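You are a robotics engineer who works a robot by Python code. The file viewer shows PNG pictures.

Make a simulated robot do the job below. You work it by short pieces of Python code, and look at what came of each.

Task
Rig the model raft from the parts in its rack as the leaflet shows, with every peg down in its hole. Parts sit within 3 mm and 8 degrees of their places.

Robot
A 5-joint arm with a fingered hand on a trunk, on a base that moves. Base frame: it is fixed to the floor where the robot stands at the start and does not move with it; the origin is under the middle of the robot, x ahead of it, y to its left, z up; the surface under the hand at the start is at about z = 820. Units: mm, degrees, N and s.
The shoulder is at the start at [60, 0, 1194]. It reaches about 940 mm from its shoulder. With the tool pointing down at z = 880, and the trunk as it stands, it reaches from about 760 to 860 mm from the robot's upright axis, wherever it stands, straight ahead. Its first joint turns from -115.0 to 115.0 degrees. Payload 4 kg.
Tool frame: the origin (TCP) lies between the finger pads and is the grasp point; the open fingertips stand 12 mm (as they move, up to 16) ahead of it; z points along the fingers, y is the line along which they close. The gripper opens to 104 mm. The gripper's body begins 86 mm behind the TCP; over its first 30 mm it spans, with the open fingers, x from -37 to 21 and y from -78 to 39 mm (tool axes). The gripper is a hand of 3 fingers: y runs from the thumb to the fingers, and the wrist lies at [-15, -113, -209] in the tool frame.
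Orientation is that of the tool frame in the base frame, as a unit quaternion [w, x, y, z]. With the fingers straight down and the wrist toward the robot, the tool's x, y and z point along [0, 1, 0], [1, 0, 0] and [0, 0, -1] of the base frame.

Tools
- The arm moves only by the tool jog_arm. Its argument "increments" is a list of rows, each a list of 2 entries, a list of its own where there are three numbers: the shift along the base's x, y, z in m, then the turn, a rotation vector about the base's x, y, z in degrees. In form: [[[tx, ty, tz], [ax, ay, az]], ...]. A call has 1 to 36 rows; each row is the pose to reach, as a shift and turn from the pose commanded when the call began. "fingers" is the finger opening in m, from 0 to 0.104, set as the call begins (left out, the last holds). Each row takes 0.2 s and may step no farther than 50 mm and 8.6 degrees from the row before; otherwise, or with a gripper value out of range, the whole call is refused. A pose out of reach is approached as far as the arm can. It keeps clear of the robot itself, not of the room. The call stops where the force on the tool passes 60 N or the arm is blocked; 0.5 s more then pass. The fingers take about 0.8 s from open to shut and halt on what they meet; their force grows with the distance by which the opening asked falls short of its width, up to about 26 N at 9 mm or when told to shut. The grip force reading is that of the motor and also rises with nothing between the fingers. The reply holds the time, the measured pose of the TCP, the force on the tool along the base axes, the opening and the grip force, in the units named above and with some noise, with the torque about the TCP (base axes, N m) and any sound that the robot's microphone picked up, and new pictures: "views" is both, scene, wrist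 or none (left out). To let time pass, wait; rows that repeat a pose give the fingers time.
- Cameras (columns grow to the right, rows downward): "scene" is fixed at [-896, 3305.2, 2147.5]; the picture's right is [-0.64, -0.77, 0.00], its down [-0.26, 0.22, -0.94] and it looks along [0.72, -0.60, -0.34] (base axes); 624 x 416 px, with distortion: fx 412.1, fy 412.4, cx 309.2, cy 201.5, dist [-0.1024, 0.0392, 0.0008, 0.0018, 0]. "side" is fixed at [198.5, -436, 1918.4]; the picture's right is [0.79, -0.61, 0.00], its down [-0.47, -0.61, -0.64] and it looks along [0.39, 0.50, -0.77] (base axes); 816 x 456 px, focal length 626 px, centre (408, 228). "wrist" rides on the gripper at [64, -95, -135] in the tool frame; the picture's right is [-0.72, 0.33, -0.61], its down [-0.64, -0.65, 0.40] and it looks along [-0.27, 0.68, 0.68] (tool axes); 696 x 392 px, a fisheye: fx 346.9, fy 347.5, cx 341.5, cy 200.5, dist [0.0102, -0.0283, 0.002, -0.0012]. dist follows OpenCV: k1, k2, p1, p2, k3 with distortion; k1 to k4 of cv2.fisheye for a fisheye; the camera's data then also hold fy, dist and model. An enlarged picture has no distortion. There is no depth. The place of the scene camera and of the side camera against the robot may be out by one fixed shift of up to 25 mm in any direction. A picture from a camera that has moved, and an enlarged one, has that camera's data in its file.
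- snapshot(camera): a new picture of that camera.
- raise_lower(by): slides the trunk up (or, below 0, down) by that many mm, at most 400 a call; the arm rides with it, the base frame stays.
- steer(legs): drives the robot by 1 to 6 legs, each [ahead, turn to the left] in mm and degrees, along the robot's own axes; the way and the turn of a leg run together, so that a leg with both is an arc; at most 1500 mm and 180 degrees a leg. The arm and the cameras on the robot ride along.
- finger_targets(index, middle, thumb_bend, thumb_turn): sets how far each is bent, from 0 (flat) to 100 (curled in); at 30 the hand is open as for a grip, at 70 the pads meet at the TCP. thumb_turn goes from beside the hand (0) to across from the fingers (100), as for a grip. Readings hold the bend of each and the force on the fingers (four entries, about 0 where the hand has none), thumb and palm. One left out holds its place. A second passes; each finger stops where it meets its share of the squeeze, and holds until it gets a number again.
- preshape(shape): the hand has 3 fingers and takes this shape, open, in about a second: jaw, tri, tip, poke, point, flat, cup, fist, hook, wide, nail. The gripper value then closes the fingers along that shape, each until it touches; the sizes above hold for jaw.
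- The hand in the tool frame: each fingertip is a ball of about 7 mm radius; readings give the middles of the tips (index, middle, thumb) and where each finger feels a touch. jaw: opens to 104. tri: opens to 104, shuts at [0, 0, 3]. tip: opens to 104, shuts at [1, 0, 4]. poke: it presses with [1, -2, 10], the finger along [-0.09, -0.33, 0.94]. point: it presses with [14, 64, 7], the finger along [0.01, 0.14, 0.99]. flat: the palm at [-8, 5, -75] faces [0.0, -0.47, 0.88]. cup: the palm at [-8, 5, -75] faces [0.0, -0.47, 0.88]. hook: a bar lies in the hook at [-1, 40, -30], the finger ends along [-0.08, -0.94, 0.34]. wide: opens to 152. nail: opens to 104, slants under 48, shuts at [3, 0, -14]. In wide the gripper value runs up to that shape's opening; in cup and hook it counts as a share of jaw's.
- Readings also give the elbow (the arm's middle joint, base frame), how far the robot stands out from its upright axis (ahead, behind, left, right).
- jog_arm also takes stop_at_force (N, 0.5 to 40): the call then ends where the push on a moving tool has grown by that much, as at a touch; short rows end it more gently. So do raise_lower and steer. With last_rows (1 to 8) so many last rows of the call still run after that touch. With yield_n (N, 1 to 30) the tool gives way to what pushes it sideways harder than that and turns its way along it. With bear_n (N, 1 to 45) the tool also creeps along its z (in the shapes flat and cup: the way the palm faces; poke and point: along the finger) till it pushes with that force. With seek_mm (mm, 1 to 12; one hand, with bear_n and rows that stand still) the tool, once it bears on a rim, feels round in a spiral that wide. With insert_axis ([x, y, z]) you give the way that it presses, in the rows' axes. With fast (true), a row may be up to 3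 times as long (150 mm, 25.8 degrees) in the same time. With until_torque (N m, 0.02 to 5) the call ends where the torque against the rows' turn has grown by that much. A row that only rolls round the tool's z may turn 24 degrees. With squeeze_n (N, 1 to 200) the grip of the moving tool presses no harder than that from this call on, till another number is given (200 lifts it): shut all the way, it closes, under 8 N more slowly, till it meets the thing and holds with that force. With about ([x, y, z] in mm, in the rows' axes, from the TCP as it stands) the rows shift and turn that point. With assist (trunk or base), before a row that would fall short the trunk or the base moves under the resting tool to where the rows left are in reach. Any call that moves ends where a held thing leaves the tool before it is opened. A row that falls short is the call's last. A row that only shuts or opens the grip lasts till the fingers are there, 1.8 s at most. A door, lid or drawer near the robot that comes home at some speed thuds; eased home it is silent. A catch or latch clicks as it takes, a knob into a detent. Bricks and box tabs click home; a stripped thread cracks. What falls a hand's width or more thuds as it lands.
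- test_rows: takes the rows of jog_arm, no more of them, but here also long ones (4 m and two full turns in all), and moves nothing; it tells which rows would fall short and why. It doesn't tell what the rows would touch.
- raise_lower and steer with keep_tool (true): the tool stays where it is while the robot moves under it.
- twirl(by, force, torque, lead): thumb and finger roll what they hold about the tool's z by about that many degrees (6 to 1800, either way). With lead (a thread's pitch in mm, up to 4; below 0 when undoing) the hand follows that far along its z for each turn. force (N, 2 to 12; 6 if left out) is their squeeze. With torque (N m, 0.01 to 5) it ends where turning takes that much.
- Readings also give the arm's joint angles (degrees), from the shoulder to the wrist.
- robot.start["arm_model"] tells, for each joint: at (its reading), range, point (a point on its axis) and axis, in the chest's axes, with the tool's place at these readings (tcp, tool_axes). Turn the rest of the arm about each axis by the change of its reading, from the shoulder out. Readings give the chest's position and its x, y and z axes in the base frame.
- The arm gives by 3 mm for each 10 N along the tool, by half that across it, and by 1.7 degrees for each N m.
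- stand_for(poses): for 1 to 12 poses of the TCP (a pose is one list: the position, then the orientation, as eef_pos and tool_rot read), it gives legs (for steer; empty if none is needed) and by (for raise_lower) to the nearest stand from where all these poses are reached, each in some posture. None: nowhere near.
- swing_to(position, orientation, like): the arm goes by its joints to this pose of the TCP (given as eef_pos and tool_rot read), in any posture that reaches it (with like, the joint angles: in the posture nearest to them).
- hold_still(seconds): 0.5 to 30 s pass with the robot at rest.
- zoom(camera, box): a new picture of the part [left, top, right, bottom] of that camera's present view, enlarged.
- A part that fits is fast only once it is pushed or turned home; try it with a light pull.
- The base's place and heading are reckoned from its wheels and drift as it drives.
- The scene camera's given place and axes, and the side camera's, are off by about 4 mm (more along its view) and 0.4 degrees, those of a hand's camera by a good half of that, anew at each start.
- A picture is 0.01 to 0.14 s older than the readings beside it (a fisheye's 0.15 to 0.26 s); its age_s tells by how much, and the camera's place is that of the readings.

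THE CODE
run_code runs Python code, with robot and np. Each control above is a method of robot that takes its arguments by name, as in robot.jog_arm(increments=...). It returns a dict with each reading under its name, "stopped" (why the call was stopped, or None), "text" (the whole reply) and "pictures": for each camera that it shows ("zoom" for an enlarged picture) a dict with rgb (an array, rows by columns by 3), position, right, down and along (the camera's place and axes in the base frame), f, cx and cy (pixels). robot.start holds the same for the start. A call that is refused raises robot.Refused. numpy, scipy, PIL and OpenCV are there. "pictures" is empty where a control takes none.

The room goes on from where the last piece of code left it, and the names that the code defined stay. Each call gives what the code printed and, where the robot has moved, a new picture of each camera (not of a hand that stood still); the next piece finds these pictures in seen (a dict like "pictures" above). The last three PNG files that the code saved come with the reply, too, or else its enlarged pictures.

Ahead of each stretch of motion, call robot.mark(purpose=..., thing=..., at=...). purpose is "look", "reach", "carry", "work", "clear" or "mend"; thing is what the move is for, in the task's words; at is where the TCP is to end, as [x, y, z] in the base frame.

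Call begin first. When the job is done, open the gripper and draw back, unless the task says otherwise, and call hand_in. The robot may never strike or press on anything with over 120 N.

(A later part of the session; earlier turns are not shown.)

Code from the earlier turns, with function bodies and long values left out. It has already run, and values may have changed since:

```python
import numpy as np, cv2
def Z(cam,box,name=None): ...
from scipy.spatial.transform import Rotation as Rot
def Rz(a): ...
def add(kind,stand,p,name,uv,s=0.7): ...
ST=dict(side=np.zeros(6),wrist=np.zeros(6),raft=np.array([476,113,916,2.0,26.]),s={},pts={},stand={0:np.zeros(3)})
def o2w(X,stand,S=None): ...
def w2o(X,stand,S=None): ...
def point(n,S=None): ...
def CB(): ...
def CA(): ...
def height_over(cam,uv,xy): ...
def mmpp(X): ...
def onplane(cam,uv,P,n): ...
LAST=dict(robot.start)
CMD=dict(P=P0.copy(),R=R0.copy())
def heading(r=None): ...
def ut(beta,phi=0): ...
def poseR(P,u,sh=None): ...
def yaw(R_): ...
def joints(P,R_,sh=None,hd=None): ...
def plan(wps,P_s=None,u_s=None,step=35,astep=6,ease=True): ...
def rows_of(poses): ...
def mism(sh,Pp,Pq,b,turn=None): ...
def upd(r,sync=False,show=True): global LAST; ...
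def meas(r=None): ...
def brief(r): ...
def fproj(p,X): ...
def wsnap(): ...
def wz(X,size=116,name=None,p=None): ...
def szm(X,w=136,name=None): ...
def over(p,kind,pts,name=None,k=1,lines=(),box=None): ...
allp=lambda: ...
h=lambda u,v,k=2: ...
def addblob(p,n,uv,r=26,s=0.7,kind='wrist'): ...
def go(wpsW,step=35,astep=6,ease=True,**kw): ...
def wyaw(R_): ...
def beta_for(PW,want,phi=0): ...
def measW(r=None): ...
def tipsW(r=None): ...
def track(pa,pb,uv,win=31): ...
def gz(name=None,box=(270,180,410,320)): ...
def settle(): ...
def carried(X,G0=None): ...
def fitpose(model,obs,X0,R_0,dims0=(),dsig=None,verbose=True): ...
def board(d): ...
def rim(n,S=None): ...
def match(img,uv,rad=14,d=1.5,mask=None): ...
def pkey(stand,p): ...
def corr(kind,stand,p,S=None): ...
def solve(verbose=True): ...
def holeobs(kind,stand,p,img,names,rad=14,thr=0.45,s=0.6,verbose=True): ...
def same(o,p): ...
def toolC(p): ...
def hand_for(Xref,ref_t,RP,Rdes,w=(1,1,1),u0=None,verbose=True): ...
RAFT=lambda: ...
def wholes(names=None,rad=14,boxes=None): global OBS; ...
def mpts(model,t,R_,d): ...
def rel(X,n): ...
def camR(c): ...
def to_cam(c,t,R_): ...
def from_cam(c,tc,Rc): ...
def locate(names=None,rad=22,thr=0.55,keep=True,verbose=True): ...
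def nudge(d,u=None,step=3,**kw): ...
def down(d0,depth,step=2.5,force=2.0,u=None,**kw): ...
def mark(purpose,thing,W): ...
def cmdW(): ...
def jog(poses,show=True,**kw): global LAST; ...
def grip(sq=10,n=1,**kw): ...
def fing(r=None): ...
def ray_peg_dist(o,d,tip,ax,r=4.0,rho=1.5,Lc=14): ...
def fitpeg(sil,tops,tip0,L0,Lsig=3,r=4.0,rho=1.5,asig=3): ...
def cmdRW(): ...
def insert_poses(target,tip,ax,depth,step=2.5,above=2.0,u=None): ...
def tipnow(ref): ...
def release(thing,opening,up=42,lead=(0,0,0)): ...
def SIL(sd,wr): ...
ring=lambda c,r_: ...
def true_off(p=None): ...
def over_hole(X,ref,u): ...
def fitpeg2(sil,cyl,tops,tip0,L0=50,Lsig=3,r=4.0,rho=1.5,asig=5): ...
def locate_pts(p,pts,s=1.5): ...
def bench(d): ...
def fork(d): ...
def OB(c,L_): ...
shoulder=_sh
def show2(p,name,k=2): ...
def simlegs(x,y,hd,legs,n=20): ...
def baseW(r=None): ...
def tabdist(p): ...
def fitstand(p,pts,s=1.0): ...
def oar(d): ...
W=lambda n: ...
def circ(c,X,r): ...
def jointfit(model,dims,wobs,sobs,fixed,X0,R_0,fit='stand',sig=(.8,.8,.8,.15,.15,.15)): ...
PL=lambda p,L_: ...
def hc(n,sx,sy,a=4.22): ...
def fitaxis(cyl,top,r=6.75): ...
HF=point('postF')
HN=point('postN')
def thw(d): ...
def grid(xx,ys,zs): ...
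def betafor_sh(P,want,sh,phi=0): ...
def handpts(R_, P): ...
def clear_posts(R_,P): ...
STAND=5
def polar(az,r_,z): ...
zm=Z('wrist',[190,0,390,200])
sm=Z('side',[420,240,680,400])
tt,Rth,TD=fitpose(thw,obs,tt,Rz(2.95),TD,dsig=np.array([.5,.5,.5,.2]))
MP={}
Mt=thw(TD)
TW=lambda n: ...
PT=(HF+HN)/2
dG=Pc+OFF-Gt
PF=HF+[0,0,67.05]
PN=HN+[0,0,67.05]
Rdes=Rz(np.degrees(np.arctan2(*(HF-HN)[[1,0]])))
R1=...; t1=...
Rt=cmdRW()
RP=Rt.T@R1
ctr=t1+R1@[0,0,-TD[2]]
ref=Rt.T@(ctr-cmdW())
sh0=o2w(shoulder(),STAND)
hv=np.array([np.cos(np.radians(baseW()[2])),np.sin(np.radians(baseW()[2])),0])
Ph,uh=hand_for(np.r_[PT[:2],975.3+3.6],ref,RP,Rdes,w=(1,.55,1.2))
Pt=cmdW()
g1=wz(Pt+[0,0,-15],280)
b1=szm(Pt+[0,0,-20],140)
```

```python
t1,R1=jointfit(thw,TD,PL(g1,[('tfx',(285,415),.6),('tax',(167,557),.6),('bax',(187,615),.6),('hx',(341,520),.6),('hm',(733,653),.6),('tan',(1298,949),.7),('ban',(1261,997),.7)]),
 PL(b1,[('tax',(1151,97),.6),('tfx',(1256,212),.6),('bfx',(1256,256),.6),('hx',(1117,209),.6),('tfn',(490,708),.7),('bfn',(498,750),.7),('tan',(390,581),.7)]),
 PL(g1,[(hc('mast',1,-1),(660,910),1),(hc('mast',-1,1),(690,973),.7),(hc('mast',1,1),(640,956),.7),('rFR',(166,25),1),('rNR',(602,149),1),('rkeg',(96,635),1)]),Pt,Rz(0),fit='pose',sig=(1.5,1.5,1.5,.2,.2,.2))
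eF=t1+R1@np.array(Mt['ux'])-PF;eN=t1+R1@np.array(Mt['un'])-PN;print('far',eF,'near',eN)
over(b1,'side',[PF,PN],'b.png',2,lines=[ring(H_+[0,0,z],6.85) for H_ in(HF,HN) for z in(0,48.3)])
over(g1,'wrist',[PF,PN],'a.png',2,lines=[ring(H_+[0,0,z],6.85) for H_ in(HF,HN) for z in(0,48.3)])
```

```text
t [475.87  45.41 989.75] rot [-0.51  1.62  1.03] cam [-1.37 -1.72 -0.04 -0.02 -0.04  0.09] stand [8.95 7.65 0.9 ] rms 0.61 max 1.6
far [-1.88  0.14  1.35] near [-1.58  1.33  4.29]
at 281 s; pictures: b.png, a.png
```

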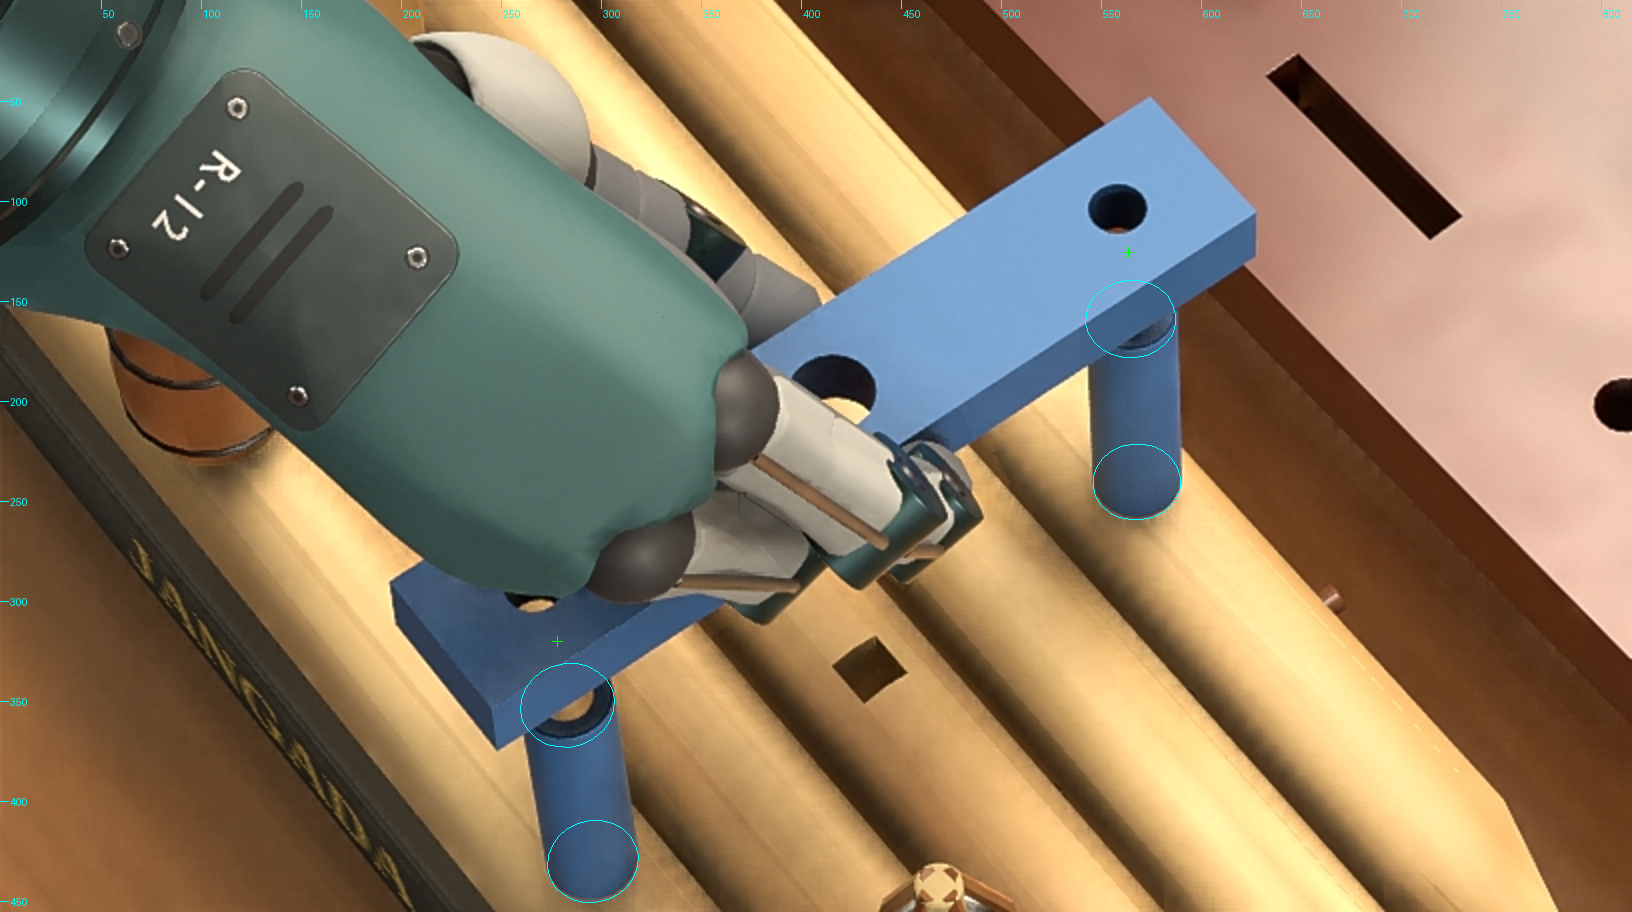

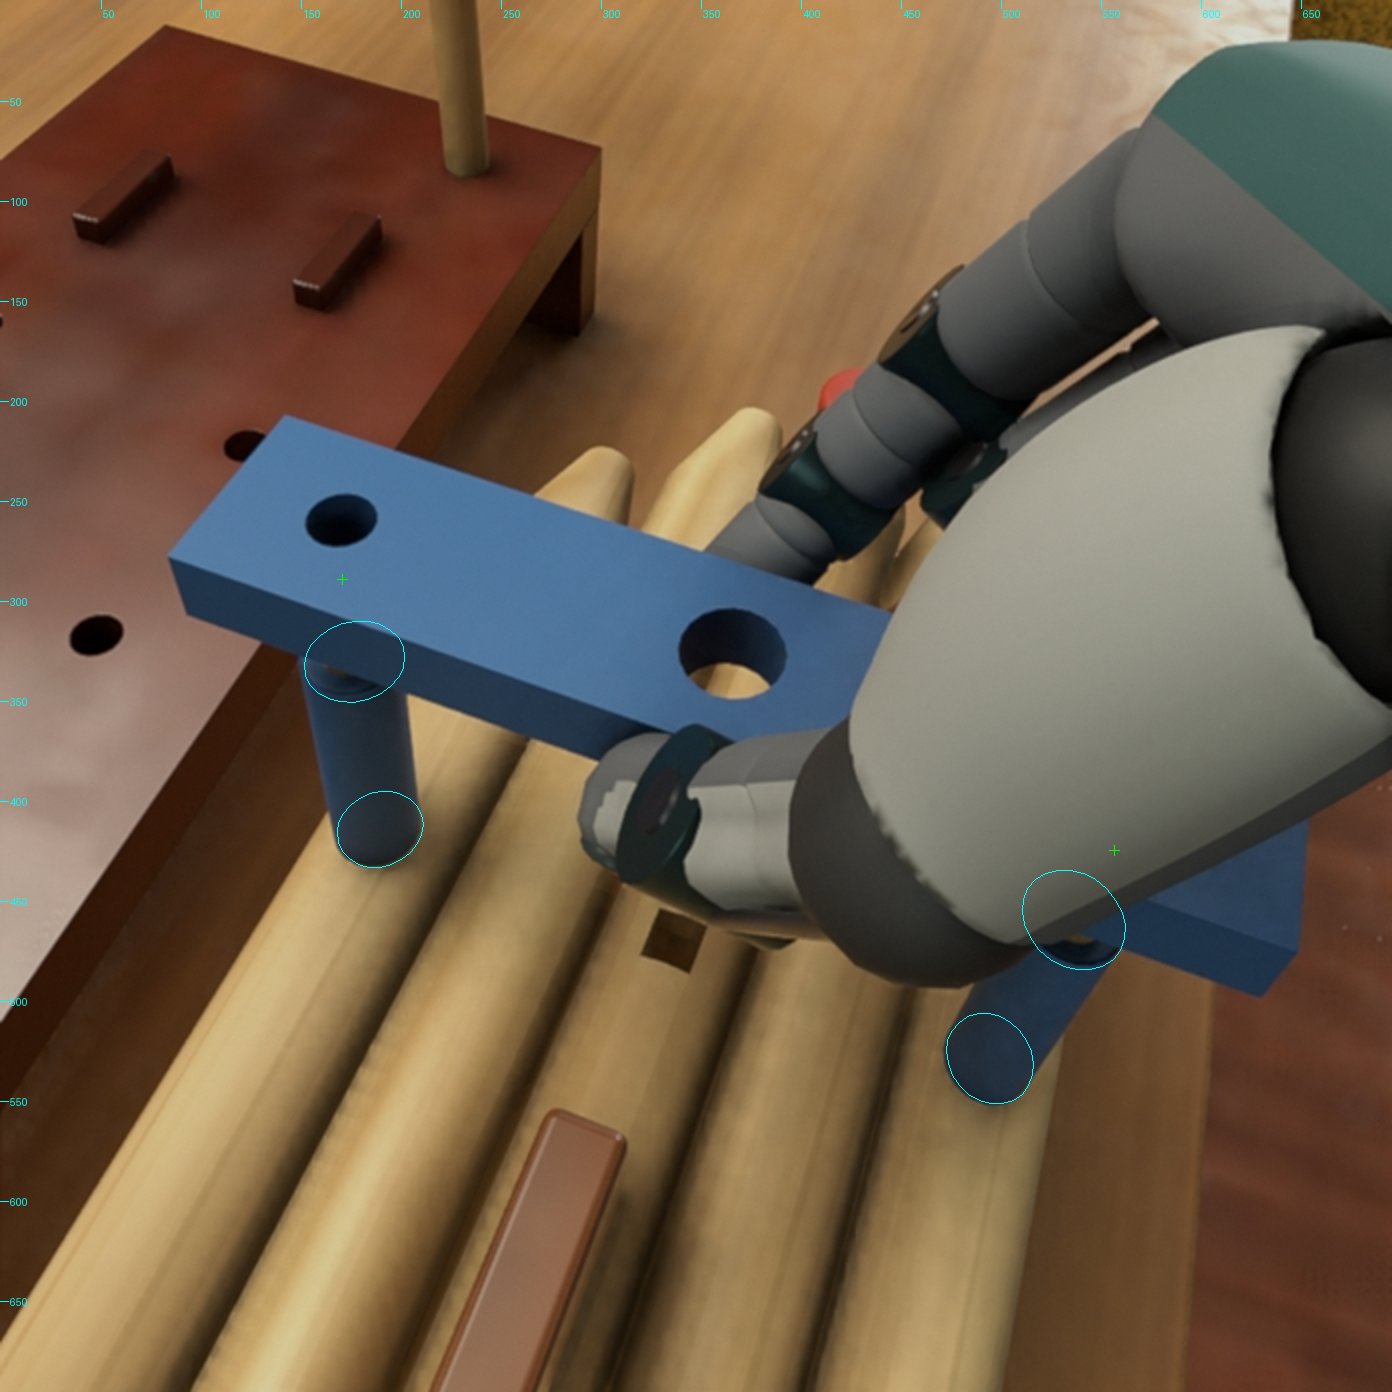

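```python
r=nudge(np.array([1.7,-0.55,-0.2]))
settle()
Pt=cmdW();b0=b1
box=None
g1=wz(Pt+[0,0,-15],280);b1=szm(Pt+[0,0,-20],140)
def corner(img,uv,rad=7):
    g=cv2.cvtColor(img,cv2.COLOR_RGB2GRAY).astype(np.float32);c=np.array([[uv]],np.float32)
    return cv2.cornerSubPix(g,c,(rad,rad),(-1,-1),(3,40,.01))[0,0]
show2(g1,'a.png');show2(b1,'b.png')
```

```text
t 281.2 stop None P [469.3  41.1 984.4] dP [ 1.52 -1.52 -0.48] dR [0.07 0.06 0.06] yaw -90.1 F [-0.3, -0.1, 0.4] open 21.8 grip 9.8 ff [8.5, 0.0, 0.0, 0.1, 8.3, 0.0]
at 282 s; pictures: scene, wrist, side, a.png, b.png
```

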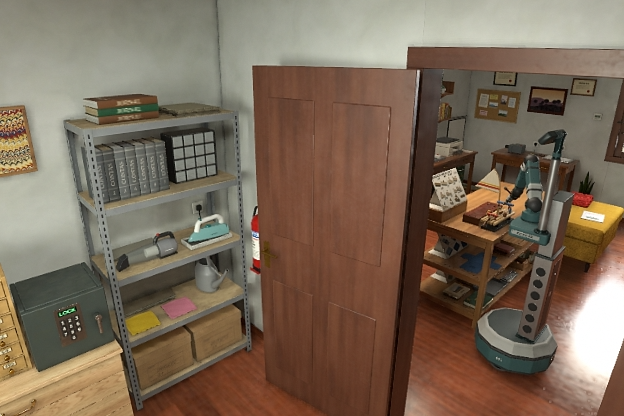

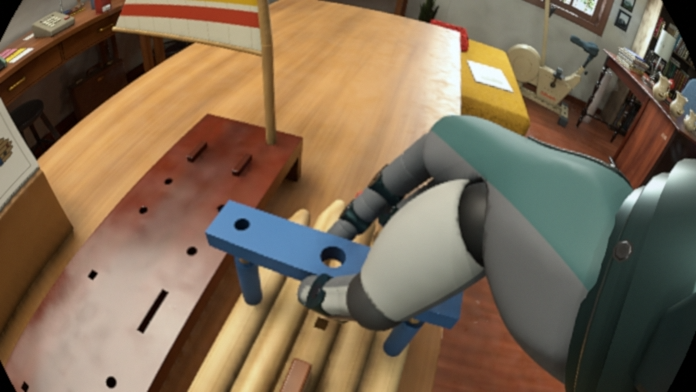

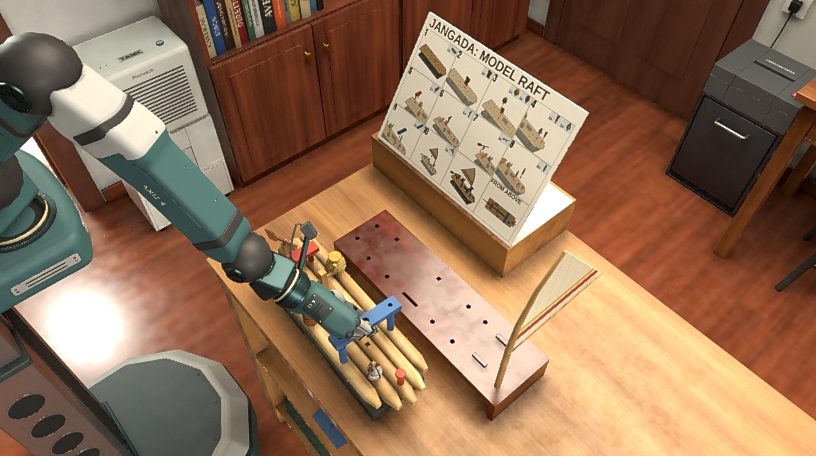

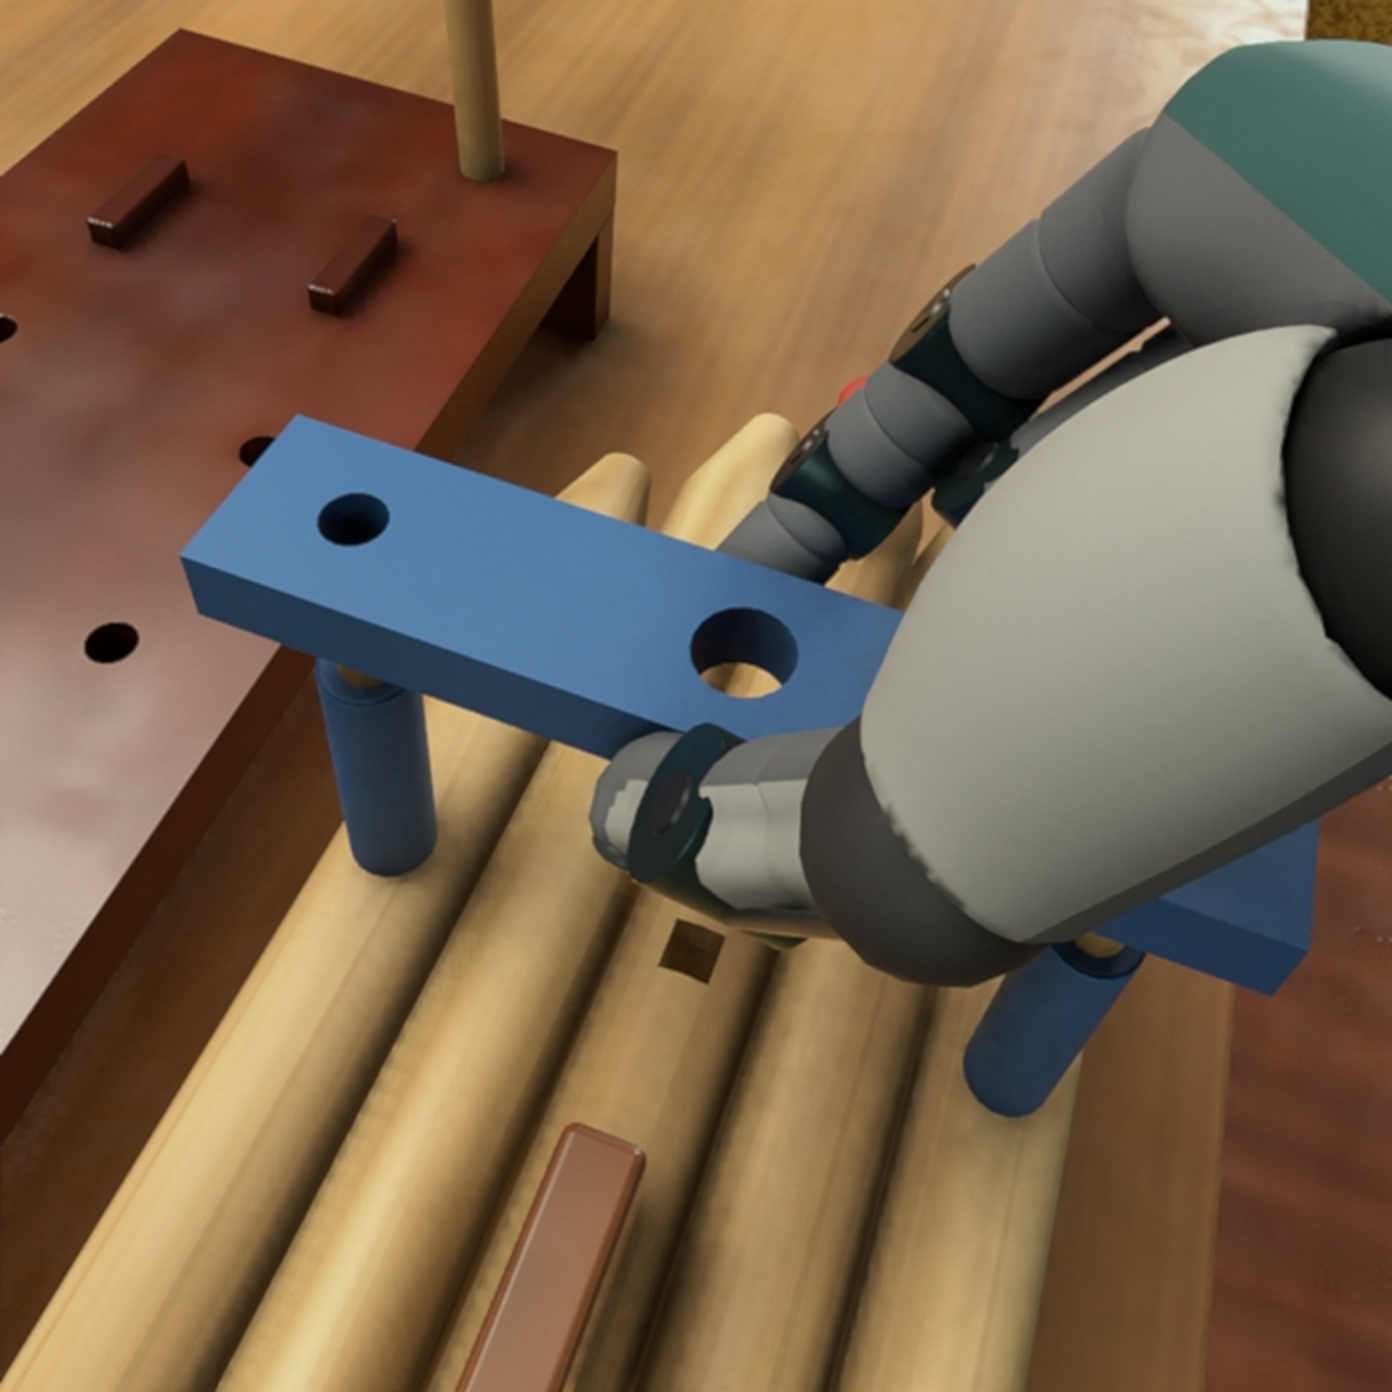

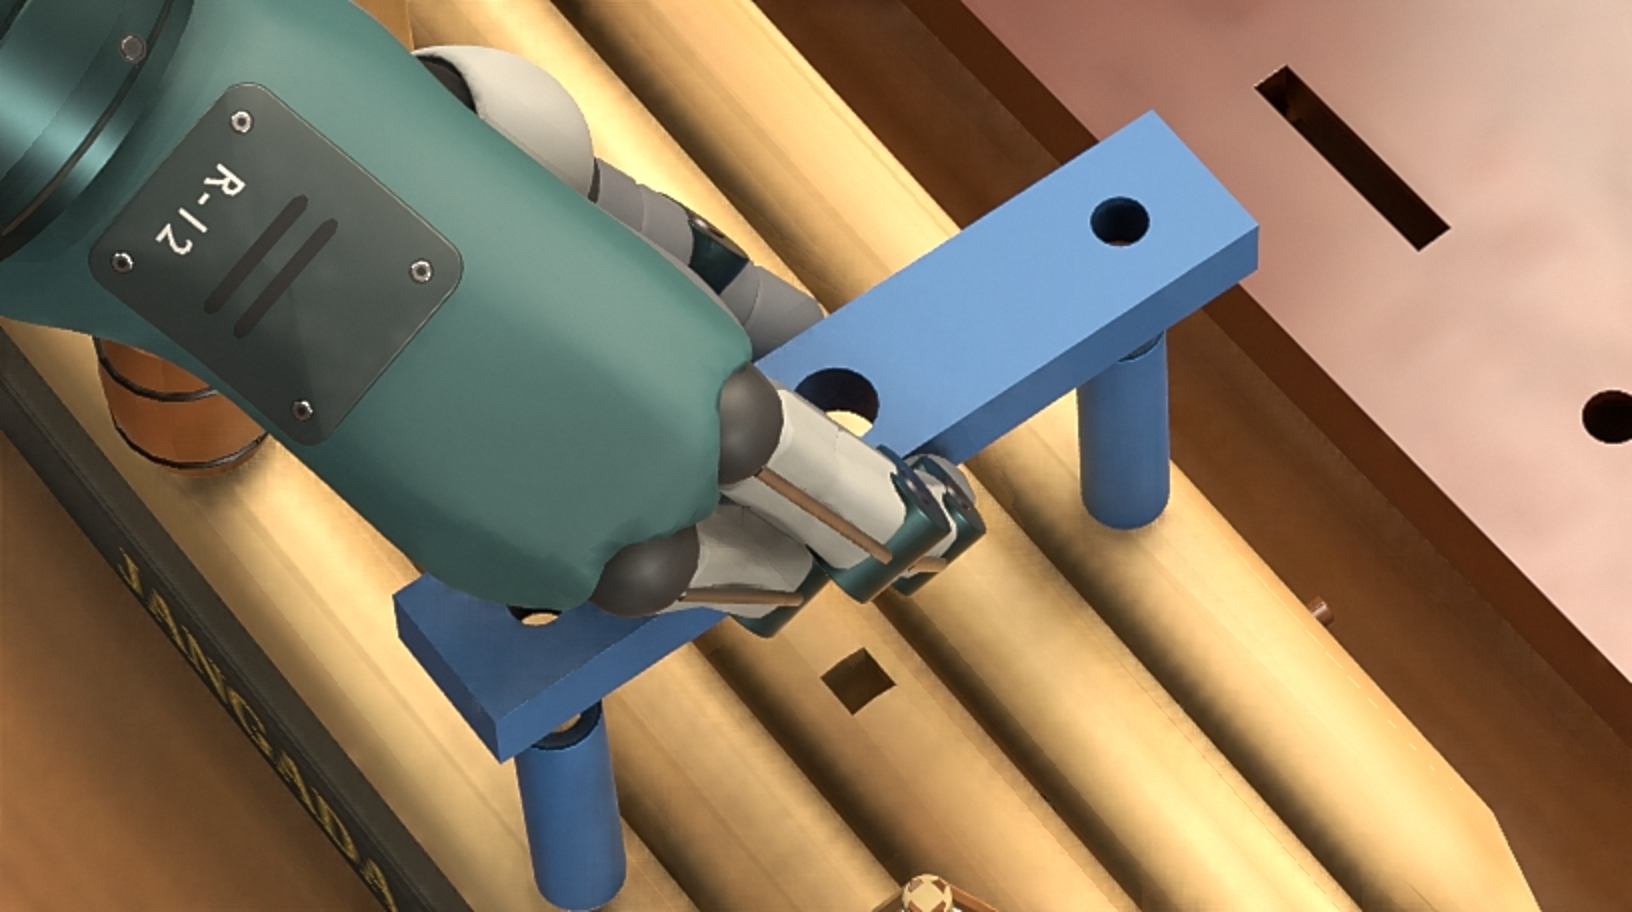

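```python
t1,R1=jointfit(thw,TD,PL(g1,[('tfx',(297,414),.6),('tax',(180,555),.6),('bax',(199,613),.6),('hx',(353,519),.6),('hm',(744,652),.6),('tan',(1309,948),.7),('ban',(1272,996),.7)]),
 PL(b1,[('tax',(1153,109),.6),('tfx',(1259,225),.6),('bfx',(1259,268),.6),('hx',(1120,221),.6),('tfn',(494,721),.7),('bfn',(502,763),.7),('tan',(394,594),.7)]),
 PL(g1,[(hc('mast',1,-1),(678,919),.7),(hc('mast',-1,-1),(725,936),.7),(hc('mast',-1,1),(709,984),.7),(hc('mast',1,1),(659,966),.7),('rFR',(181,28),1),('rNR',(617,152),1),('rkeg',(111,642),1)]),Pt,Rz(0),fit='pose',sig=(1.5,1.5,1.5,.2,.2,.2))
eF=t1+R1@np.array(Mt['ux'])-PF;eN=t1+R1@np.array(Mt['un'])-PN;print('far',eF,'near',eN)
e=(eF+eN)/2
if np.hypot(*e[:2])<0.9:
    Pc=cmdW()
    r=down([-e[0]*.7,-e[1]*.7,-0.6],e[2]+19,step=2.0,force=3.0);print(cmdW()-Pc)
    settle();print(LAST['fingertips'],LAST['touch'])
    Pt=cmdW();g1=wz(Pt+[0,0,-15],280);b1=szm(Pt+[0,0,-10],140)
    show2(g1,'a.png');show2(b1,'b.png')
```

```text
t [477.49  43.96 989.72] rot [-0.29  1.54  1.04] cam [-0.74 -0.97 -0.28  0.03  0.01  0.08] stand [8.95 7.65 0.9 ] rms 0.55 max 1.5
far [-0.24 -1.25  1.4 ] near [ 0.06 -0.08  4.19]
t 284.9 stop stopped in row 12: the force on the tool changed by as much as was asked; the commanded pose now lies on the row's line, as far along as the tool got P [468.3  40.9 964.8] dP [ 0.45 -2.18  0.  ] dR [-0.01 -0.09 -0.11] yaw -90.2 F [0.1, -1.2, 1.9] open 21.8 grip 10.7 ff [8.7, 0.0, 0.1, 0.0, 8.6, 0.0]
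[  0.06   0.46 -20.08]
[[1.4, 17.6, 4.1], [-8.7, -2.8, -58.8], [1.2, -17.9, 3.0]] [[0.5, 13.7, 4.3], None, [0.1, -11.5, 2.9]]
at 285 s; pictures: scene, wrist, side, a.png, b.png
```

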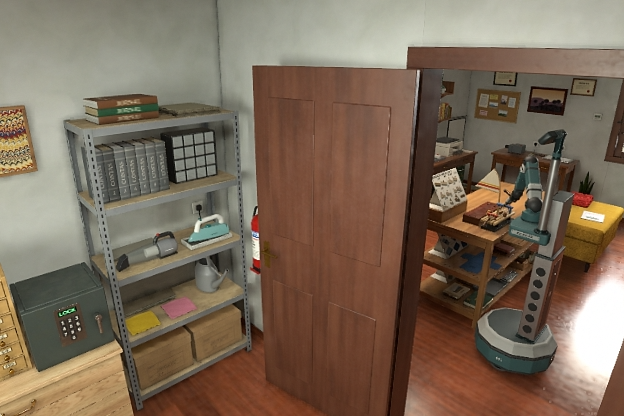

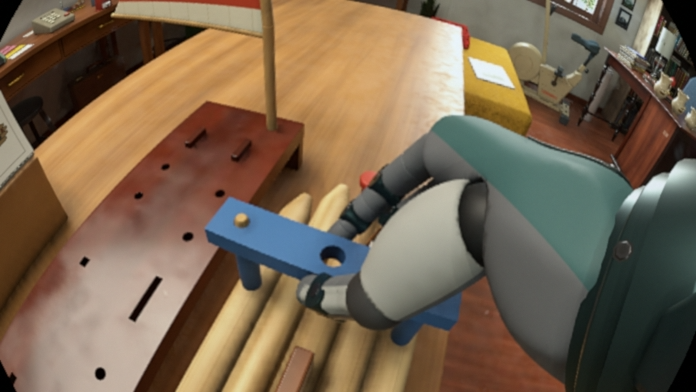

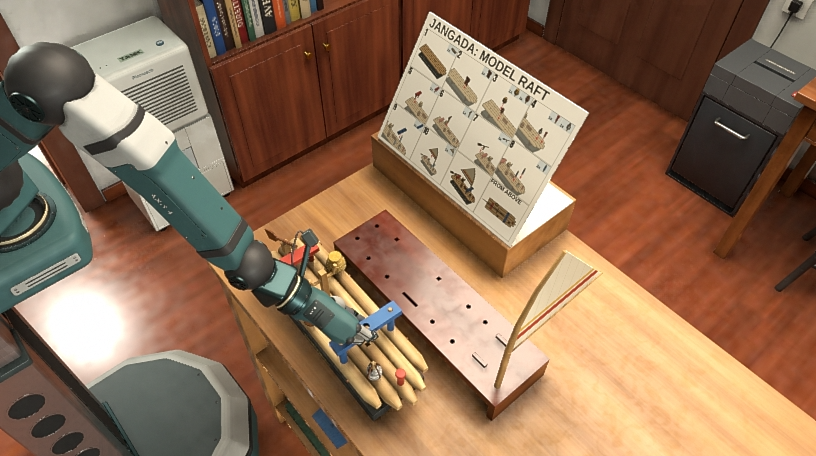

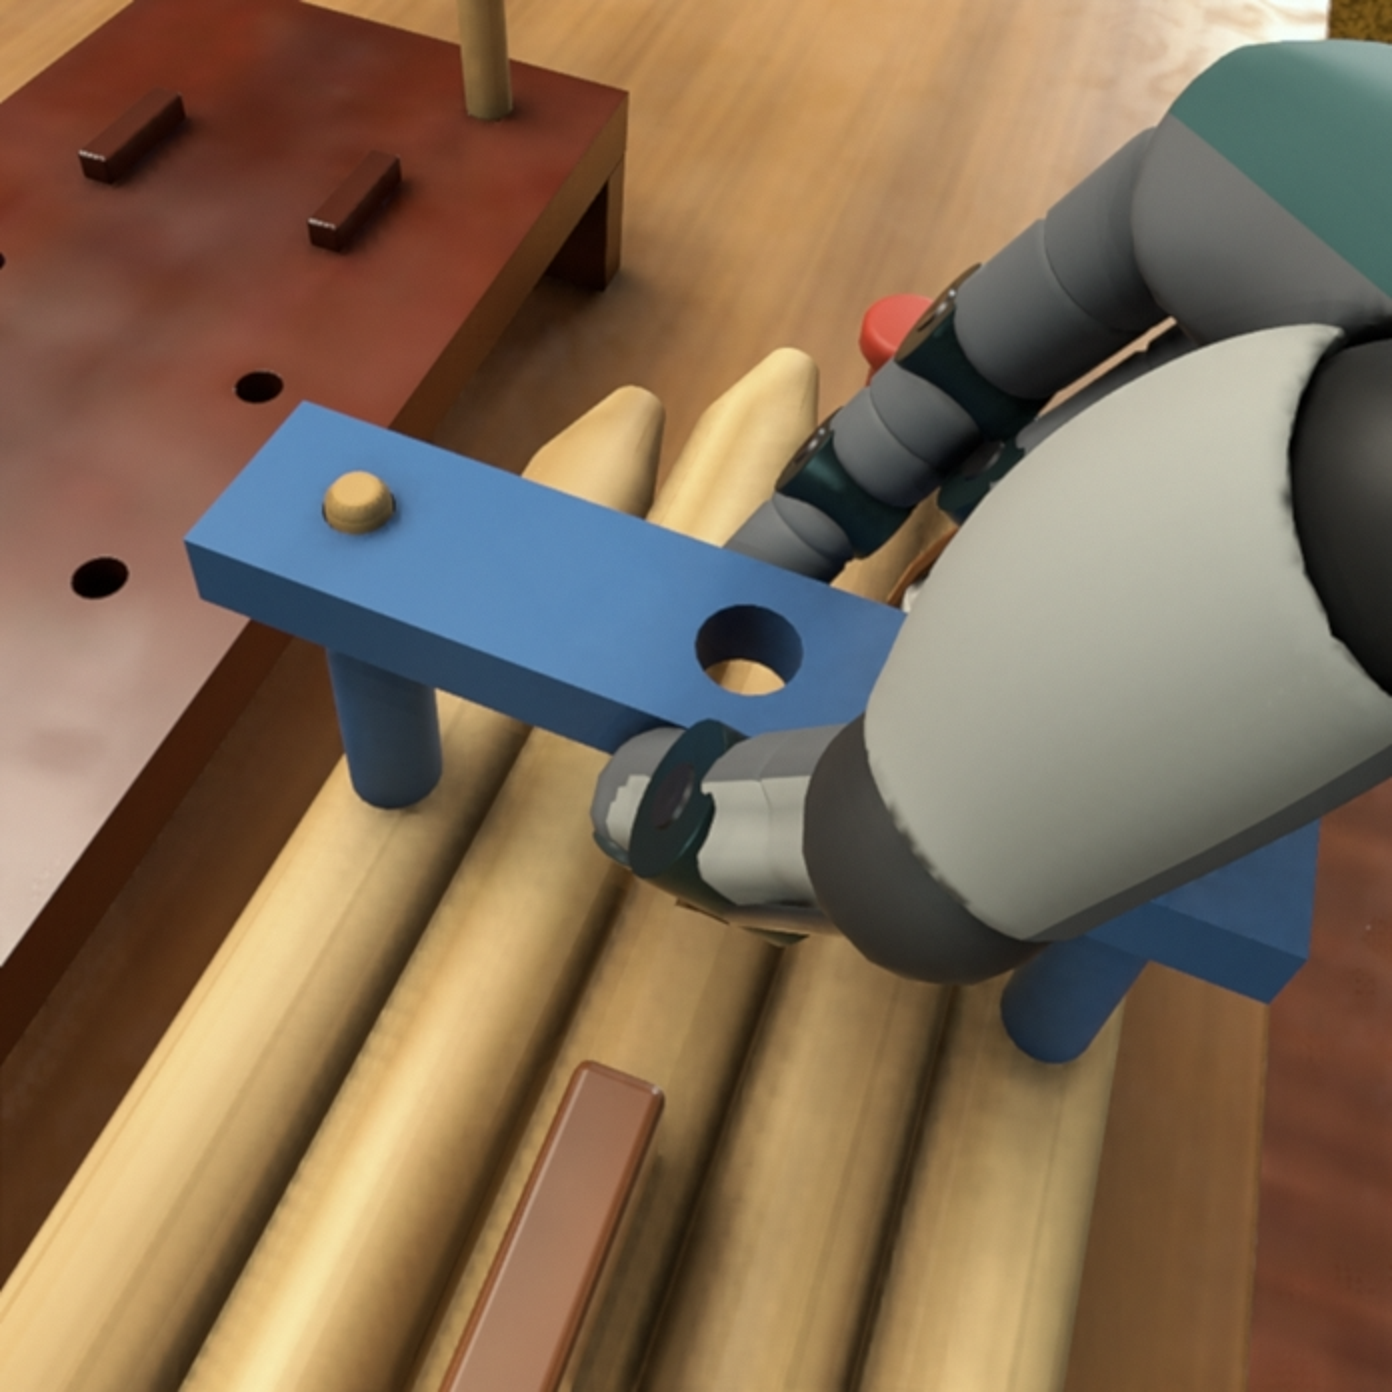

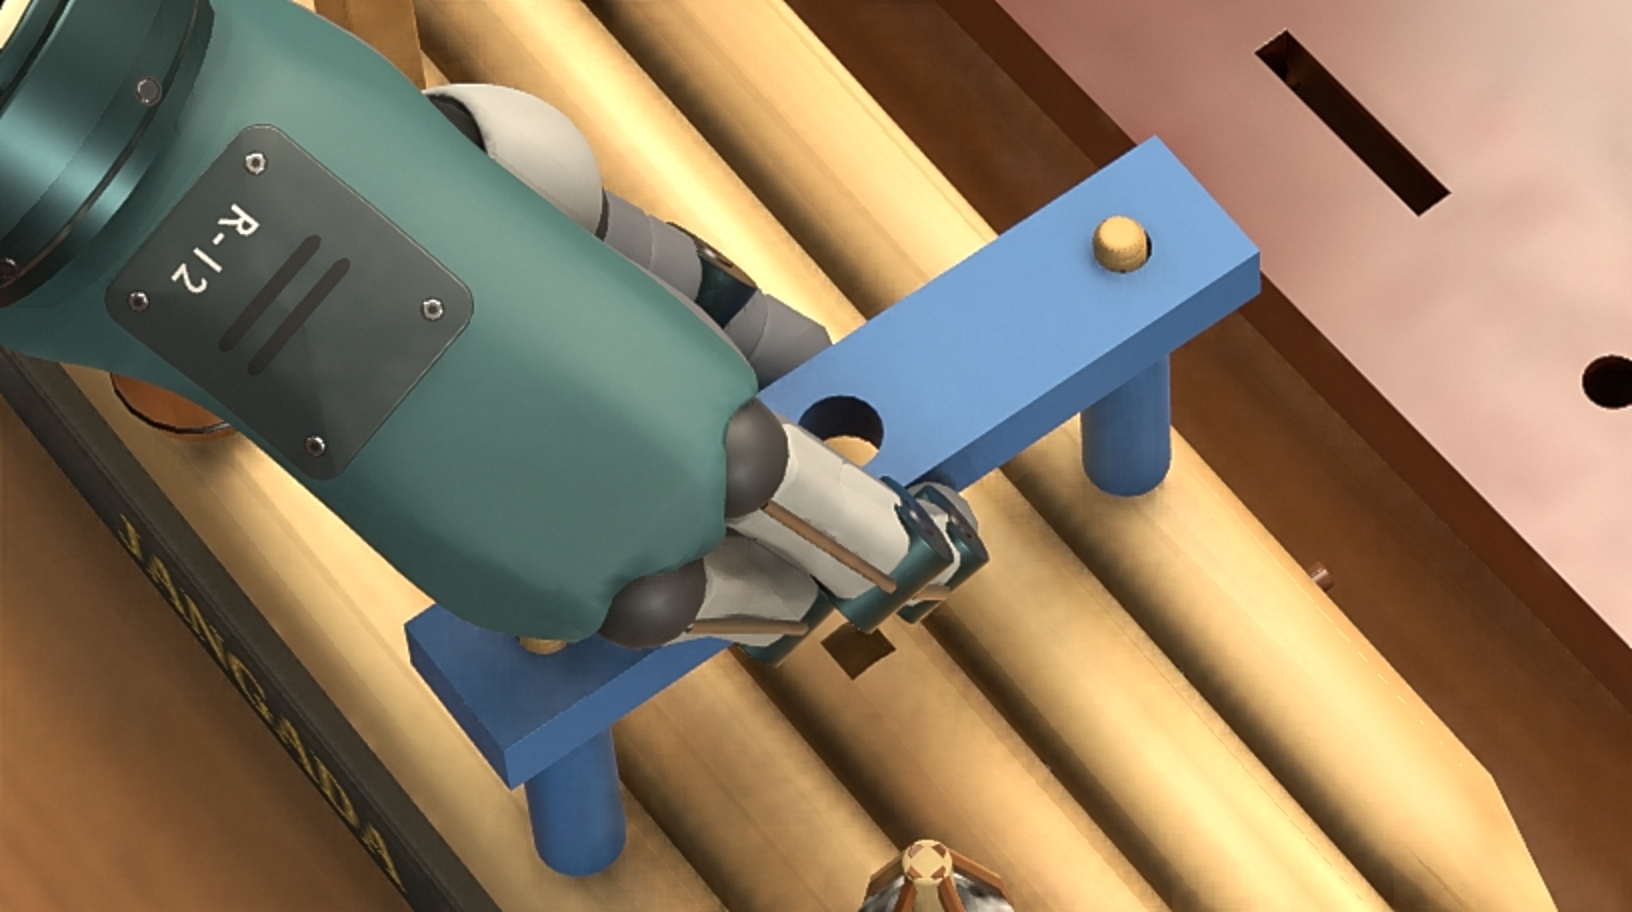

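```python
r=release('blue thwart',0.040,up=70)
Pc=cmdW();u0=CMD['R'][2].copy()
r=go([(Pc+[0,0,25],u0),(Pc+[0,0,75],u0)],step=22)
settle()
cm=corr('wrist',5,zm);cs=corr('side',0,sm)
nrm=np.cross(MP['boom']-MP['foot'],MP['j1']-MP['foot']);nrm/=np.linalg.norm(nrm);print(nrm)
ez=(MP['j1']-MP['foot']);L1=np.linalg.norm(ez);ez/=L1;ey=-nrm if nrm[1]<0 else nrm;ex=np.cross(ey,ez);RM0=np.array([ex,ey,ez]).T
print(Rot.from_matrix(RM0).as_euler('xyz',degrees=True),L1)
loc=lambda X:RM0.T@(X-MP['foot'])
for nm,c,uv in[('j2 w',cm,(1097,452)),('j2 s',cs,(637,478)),('j3 s',cs,(737,288)),('top',cs,(899,64)),('boom root w',cm,(1082,857)),('boom',cm,(143,548))]: print(nm,loc(onplane(c,h(*uv),MP['foot'],nrm)))
b1=szm(point('mast')+[0,0,45],130);show2(b1,'a.png')
zm2=Z('wrist',[60,0,330,200]);show2(zm2,'b.png')
```

```text
t 287.9 stop None P [ 469.2   41.9 1039.3] dP [ 1.35 -1.18 -1.5 ] dR [ 0.1   0.06 -0.08] yaw -90.2 F [0.7, -0.2, -0.3] open 39.7 grip 0.0 ff [0.1, 0.1, 0.1, 0.0, 0.0, 0.0]
[ 0.05 -1.   -0.  ]
[0.12 2.95 3.06] 120.82095599507122
j2 w [  5.72   0.   191.25]
j2 s [  4.38   0.   196.42]
j3 s [ 23.59  -0.   266.47]
top [ 66.74   0.   323.81]
boom root w [  6.09  -0.   111.2 ]
boom [236.24  -0.   136.87]
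at 288 s; pictures: scene, wrist, side, a.png, b.png
```

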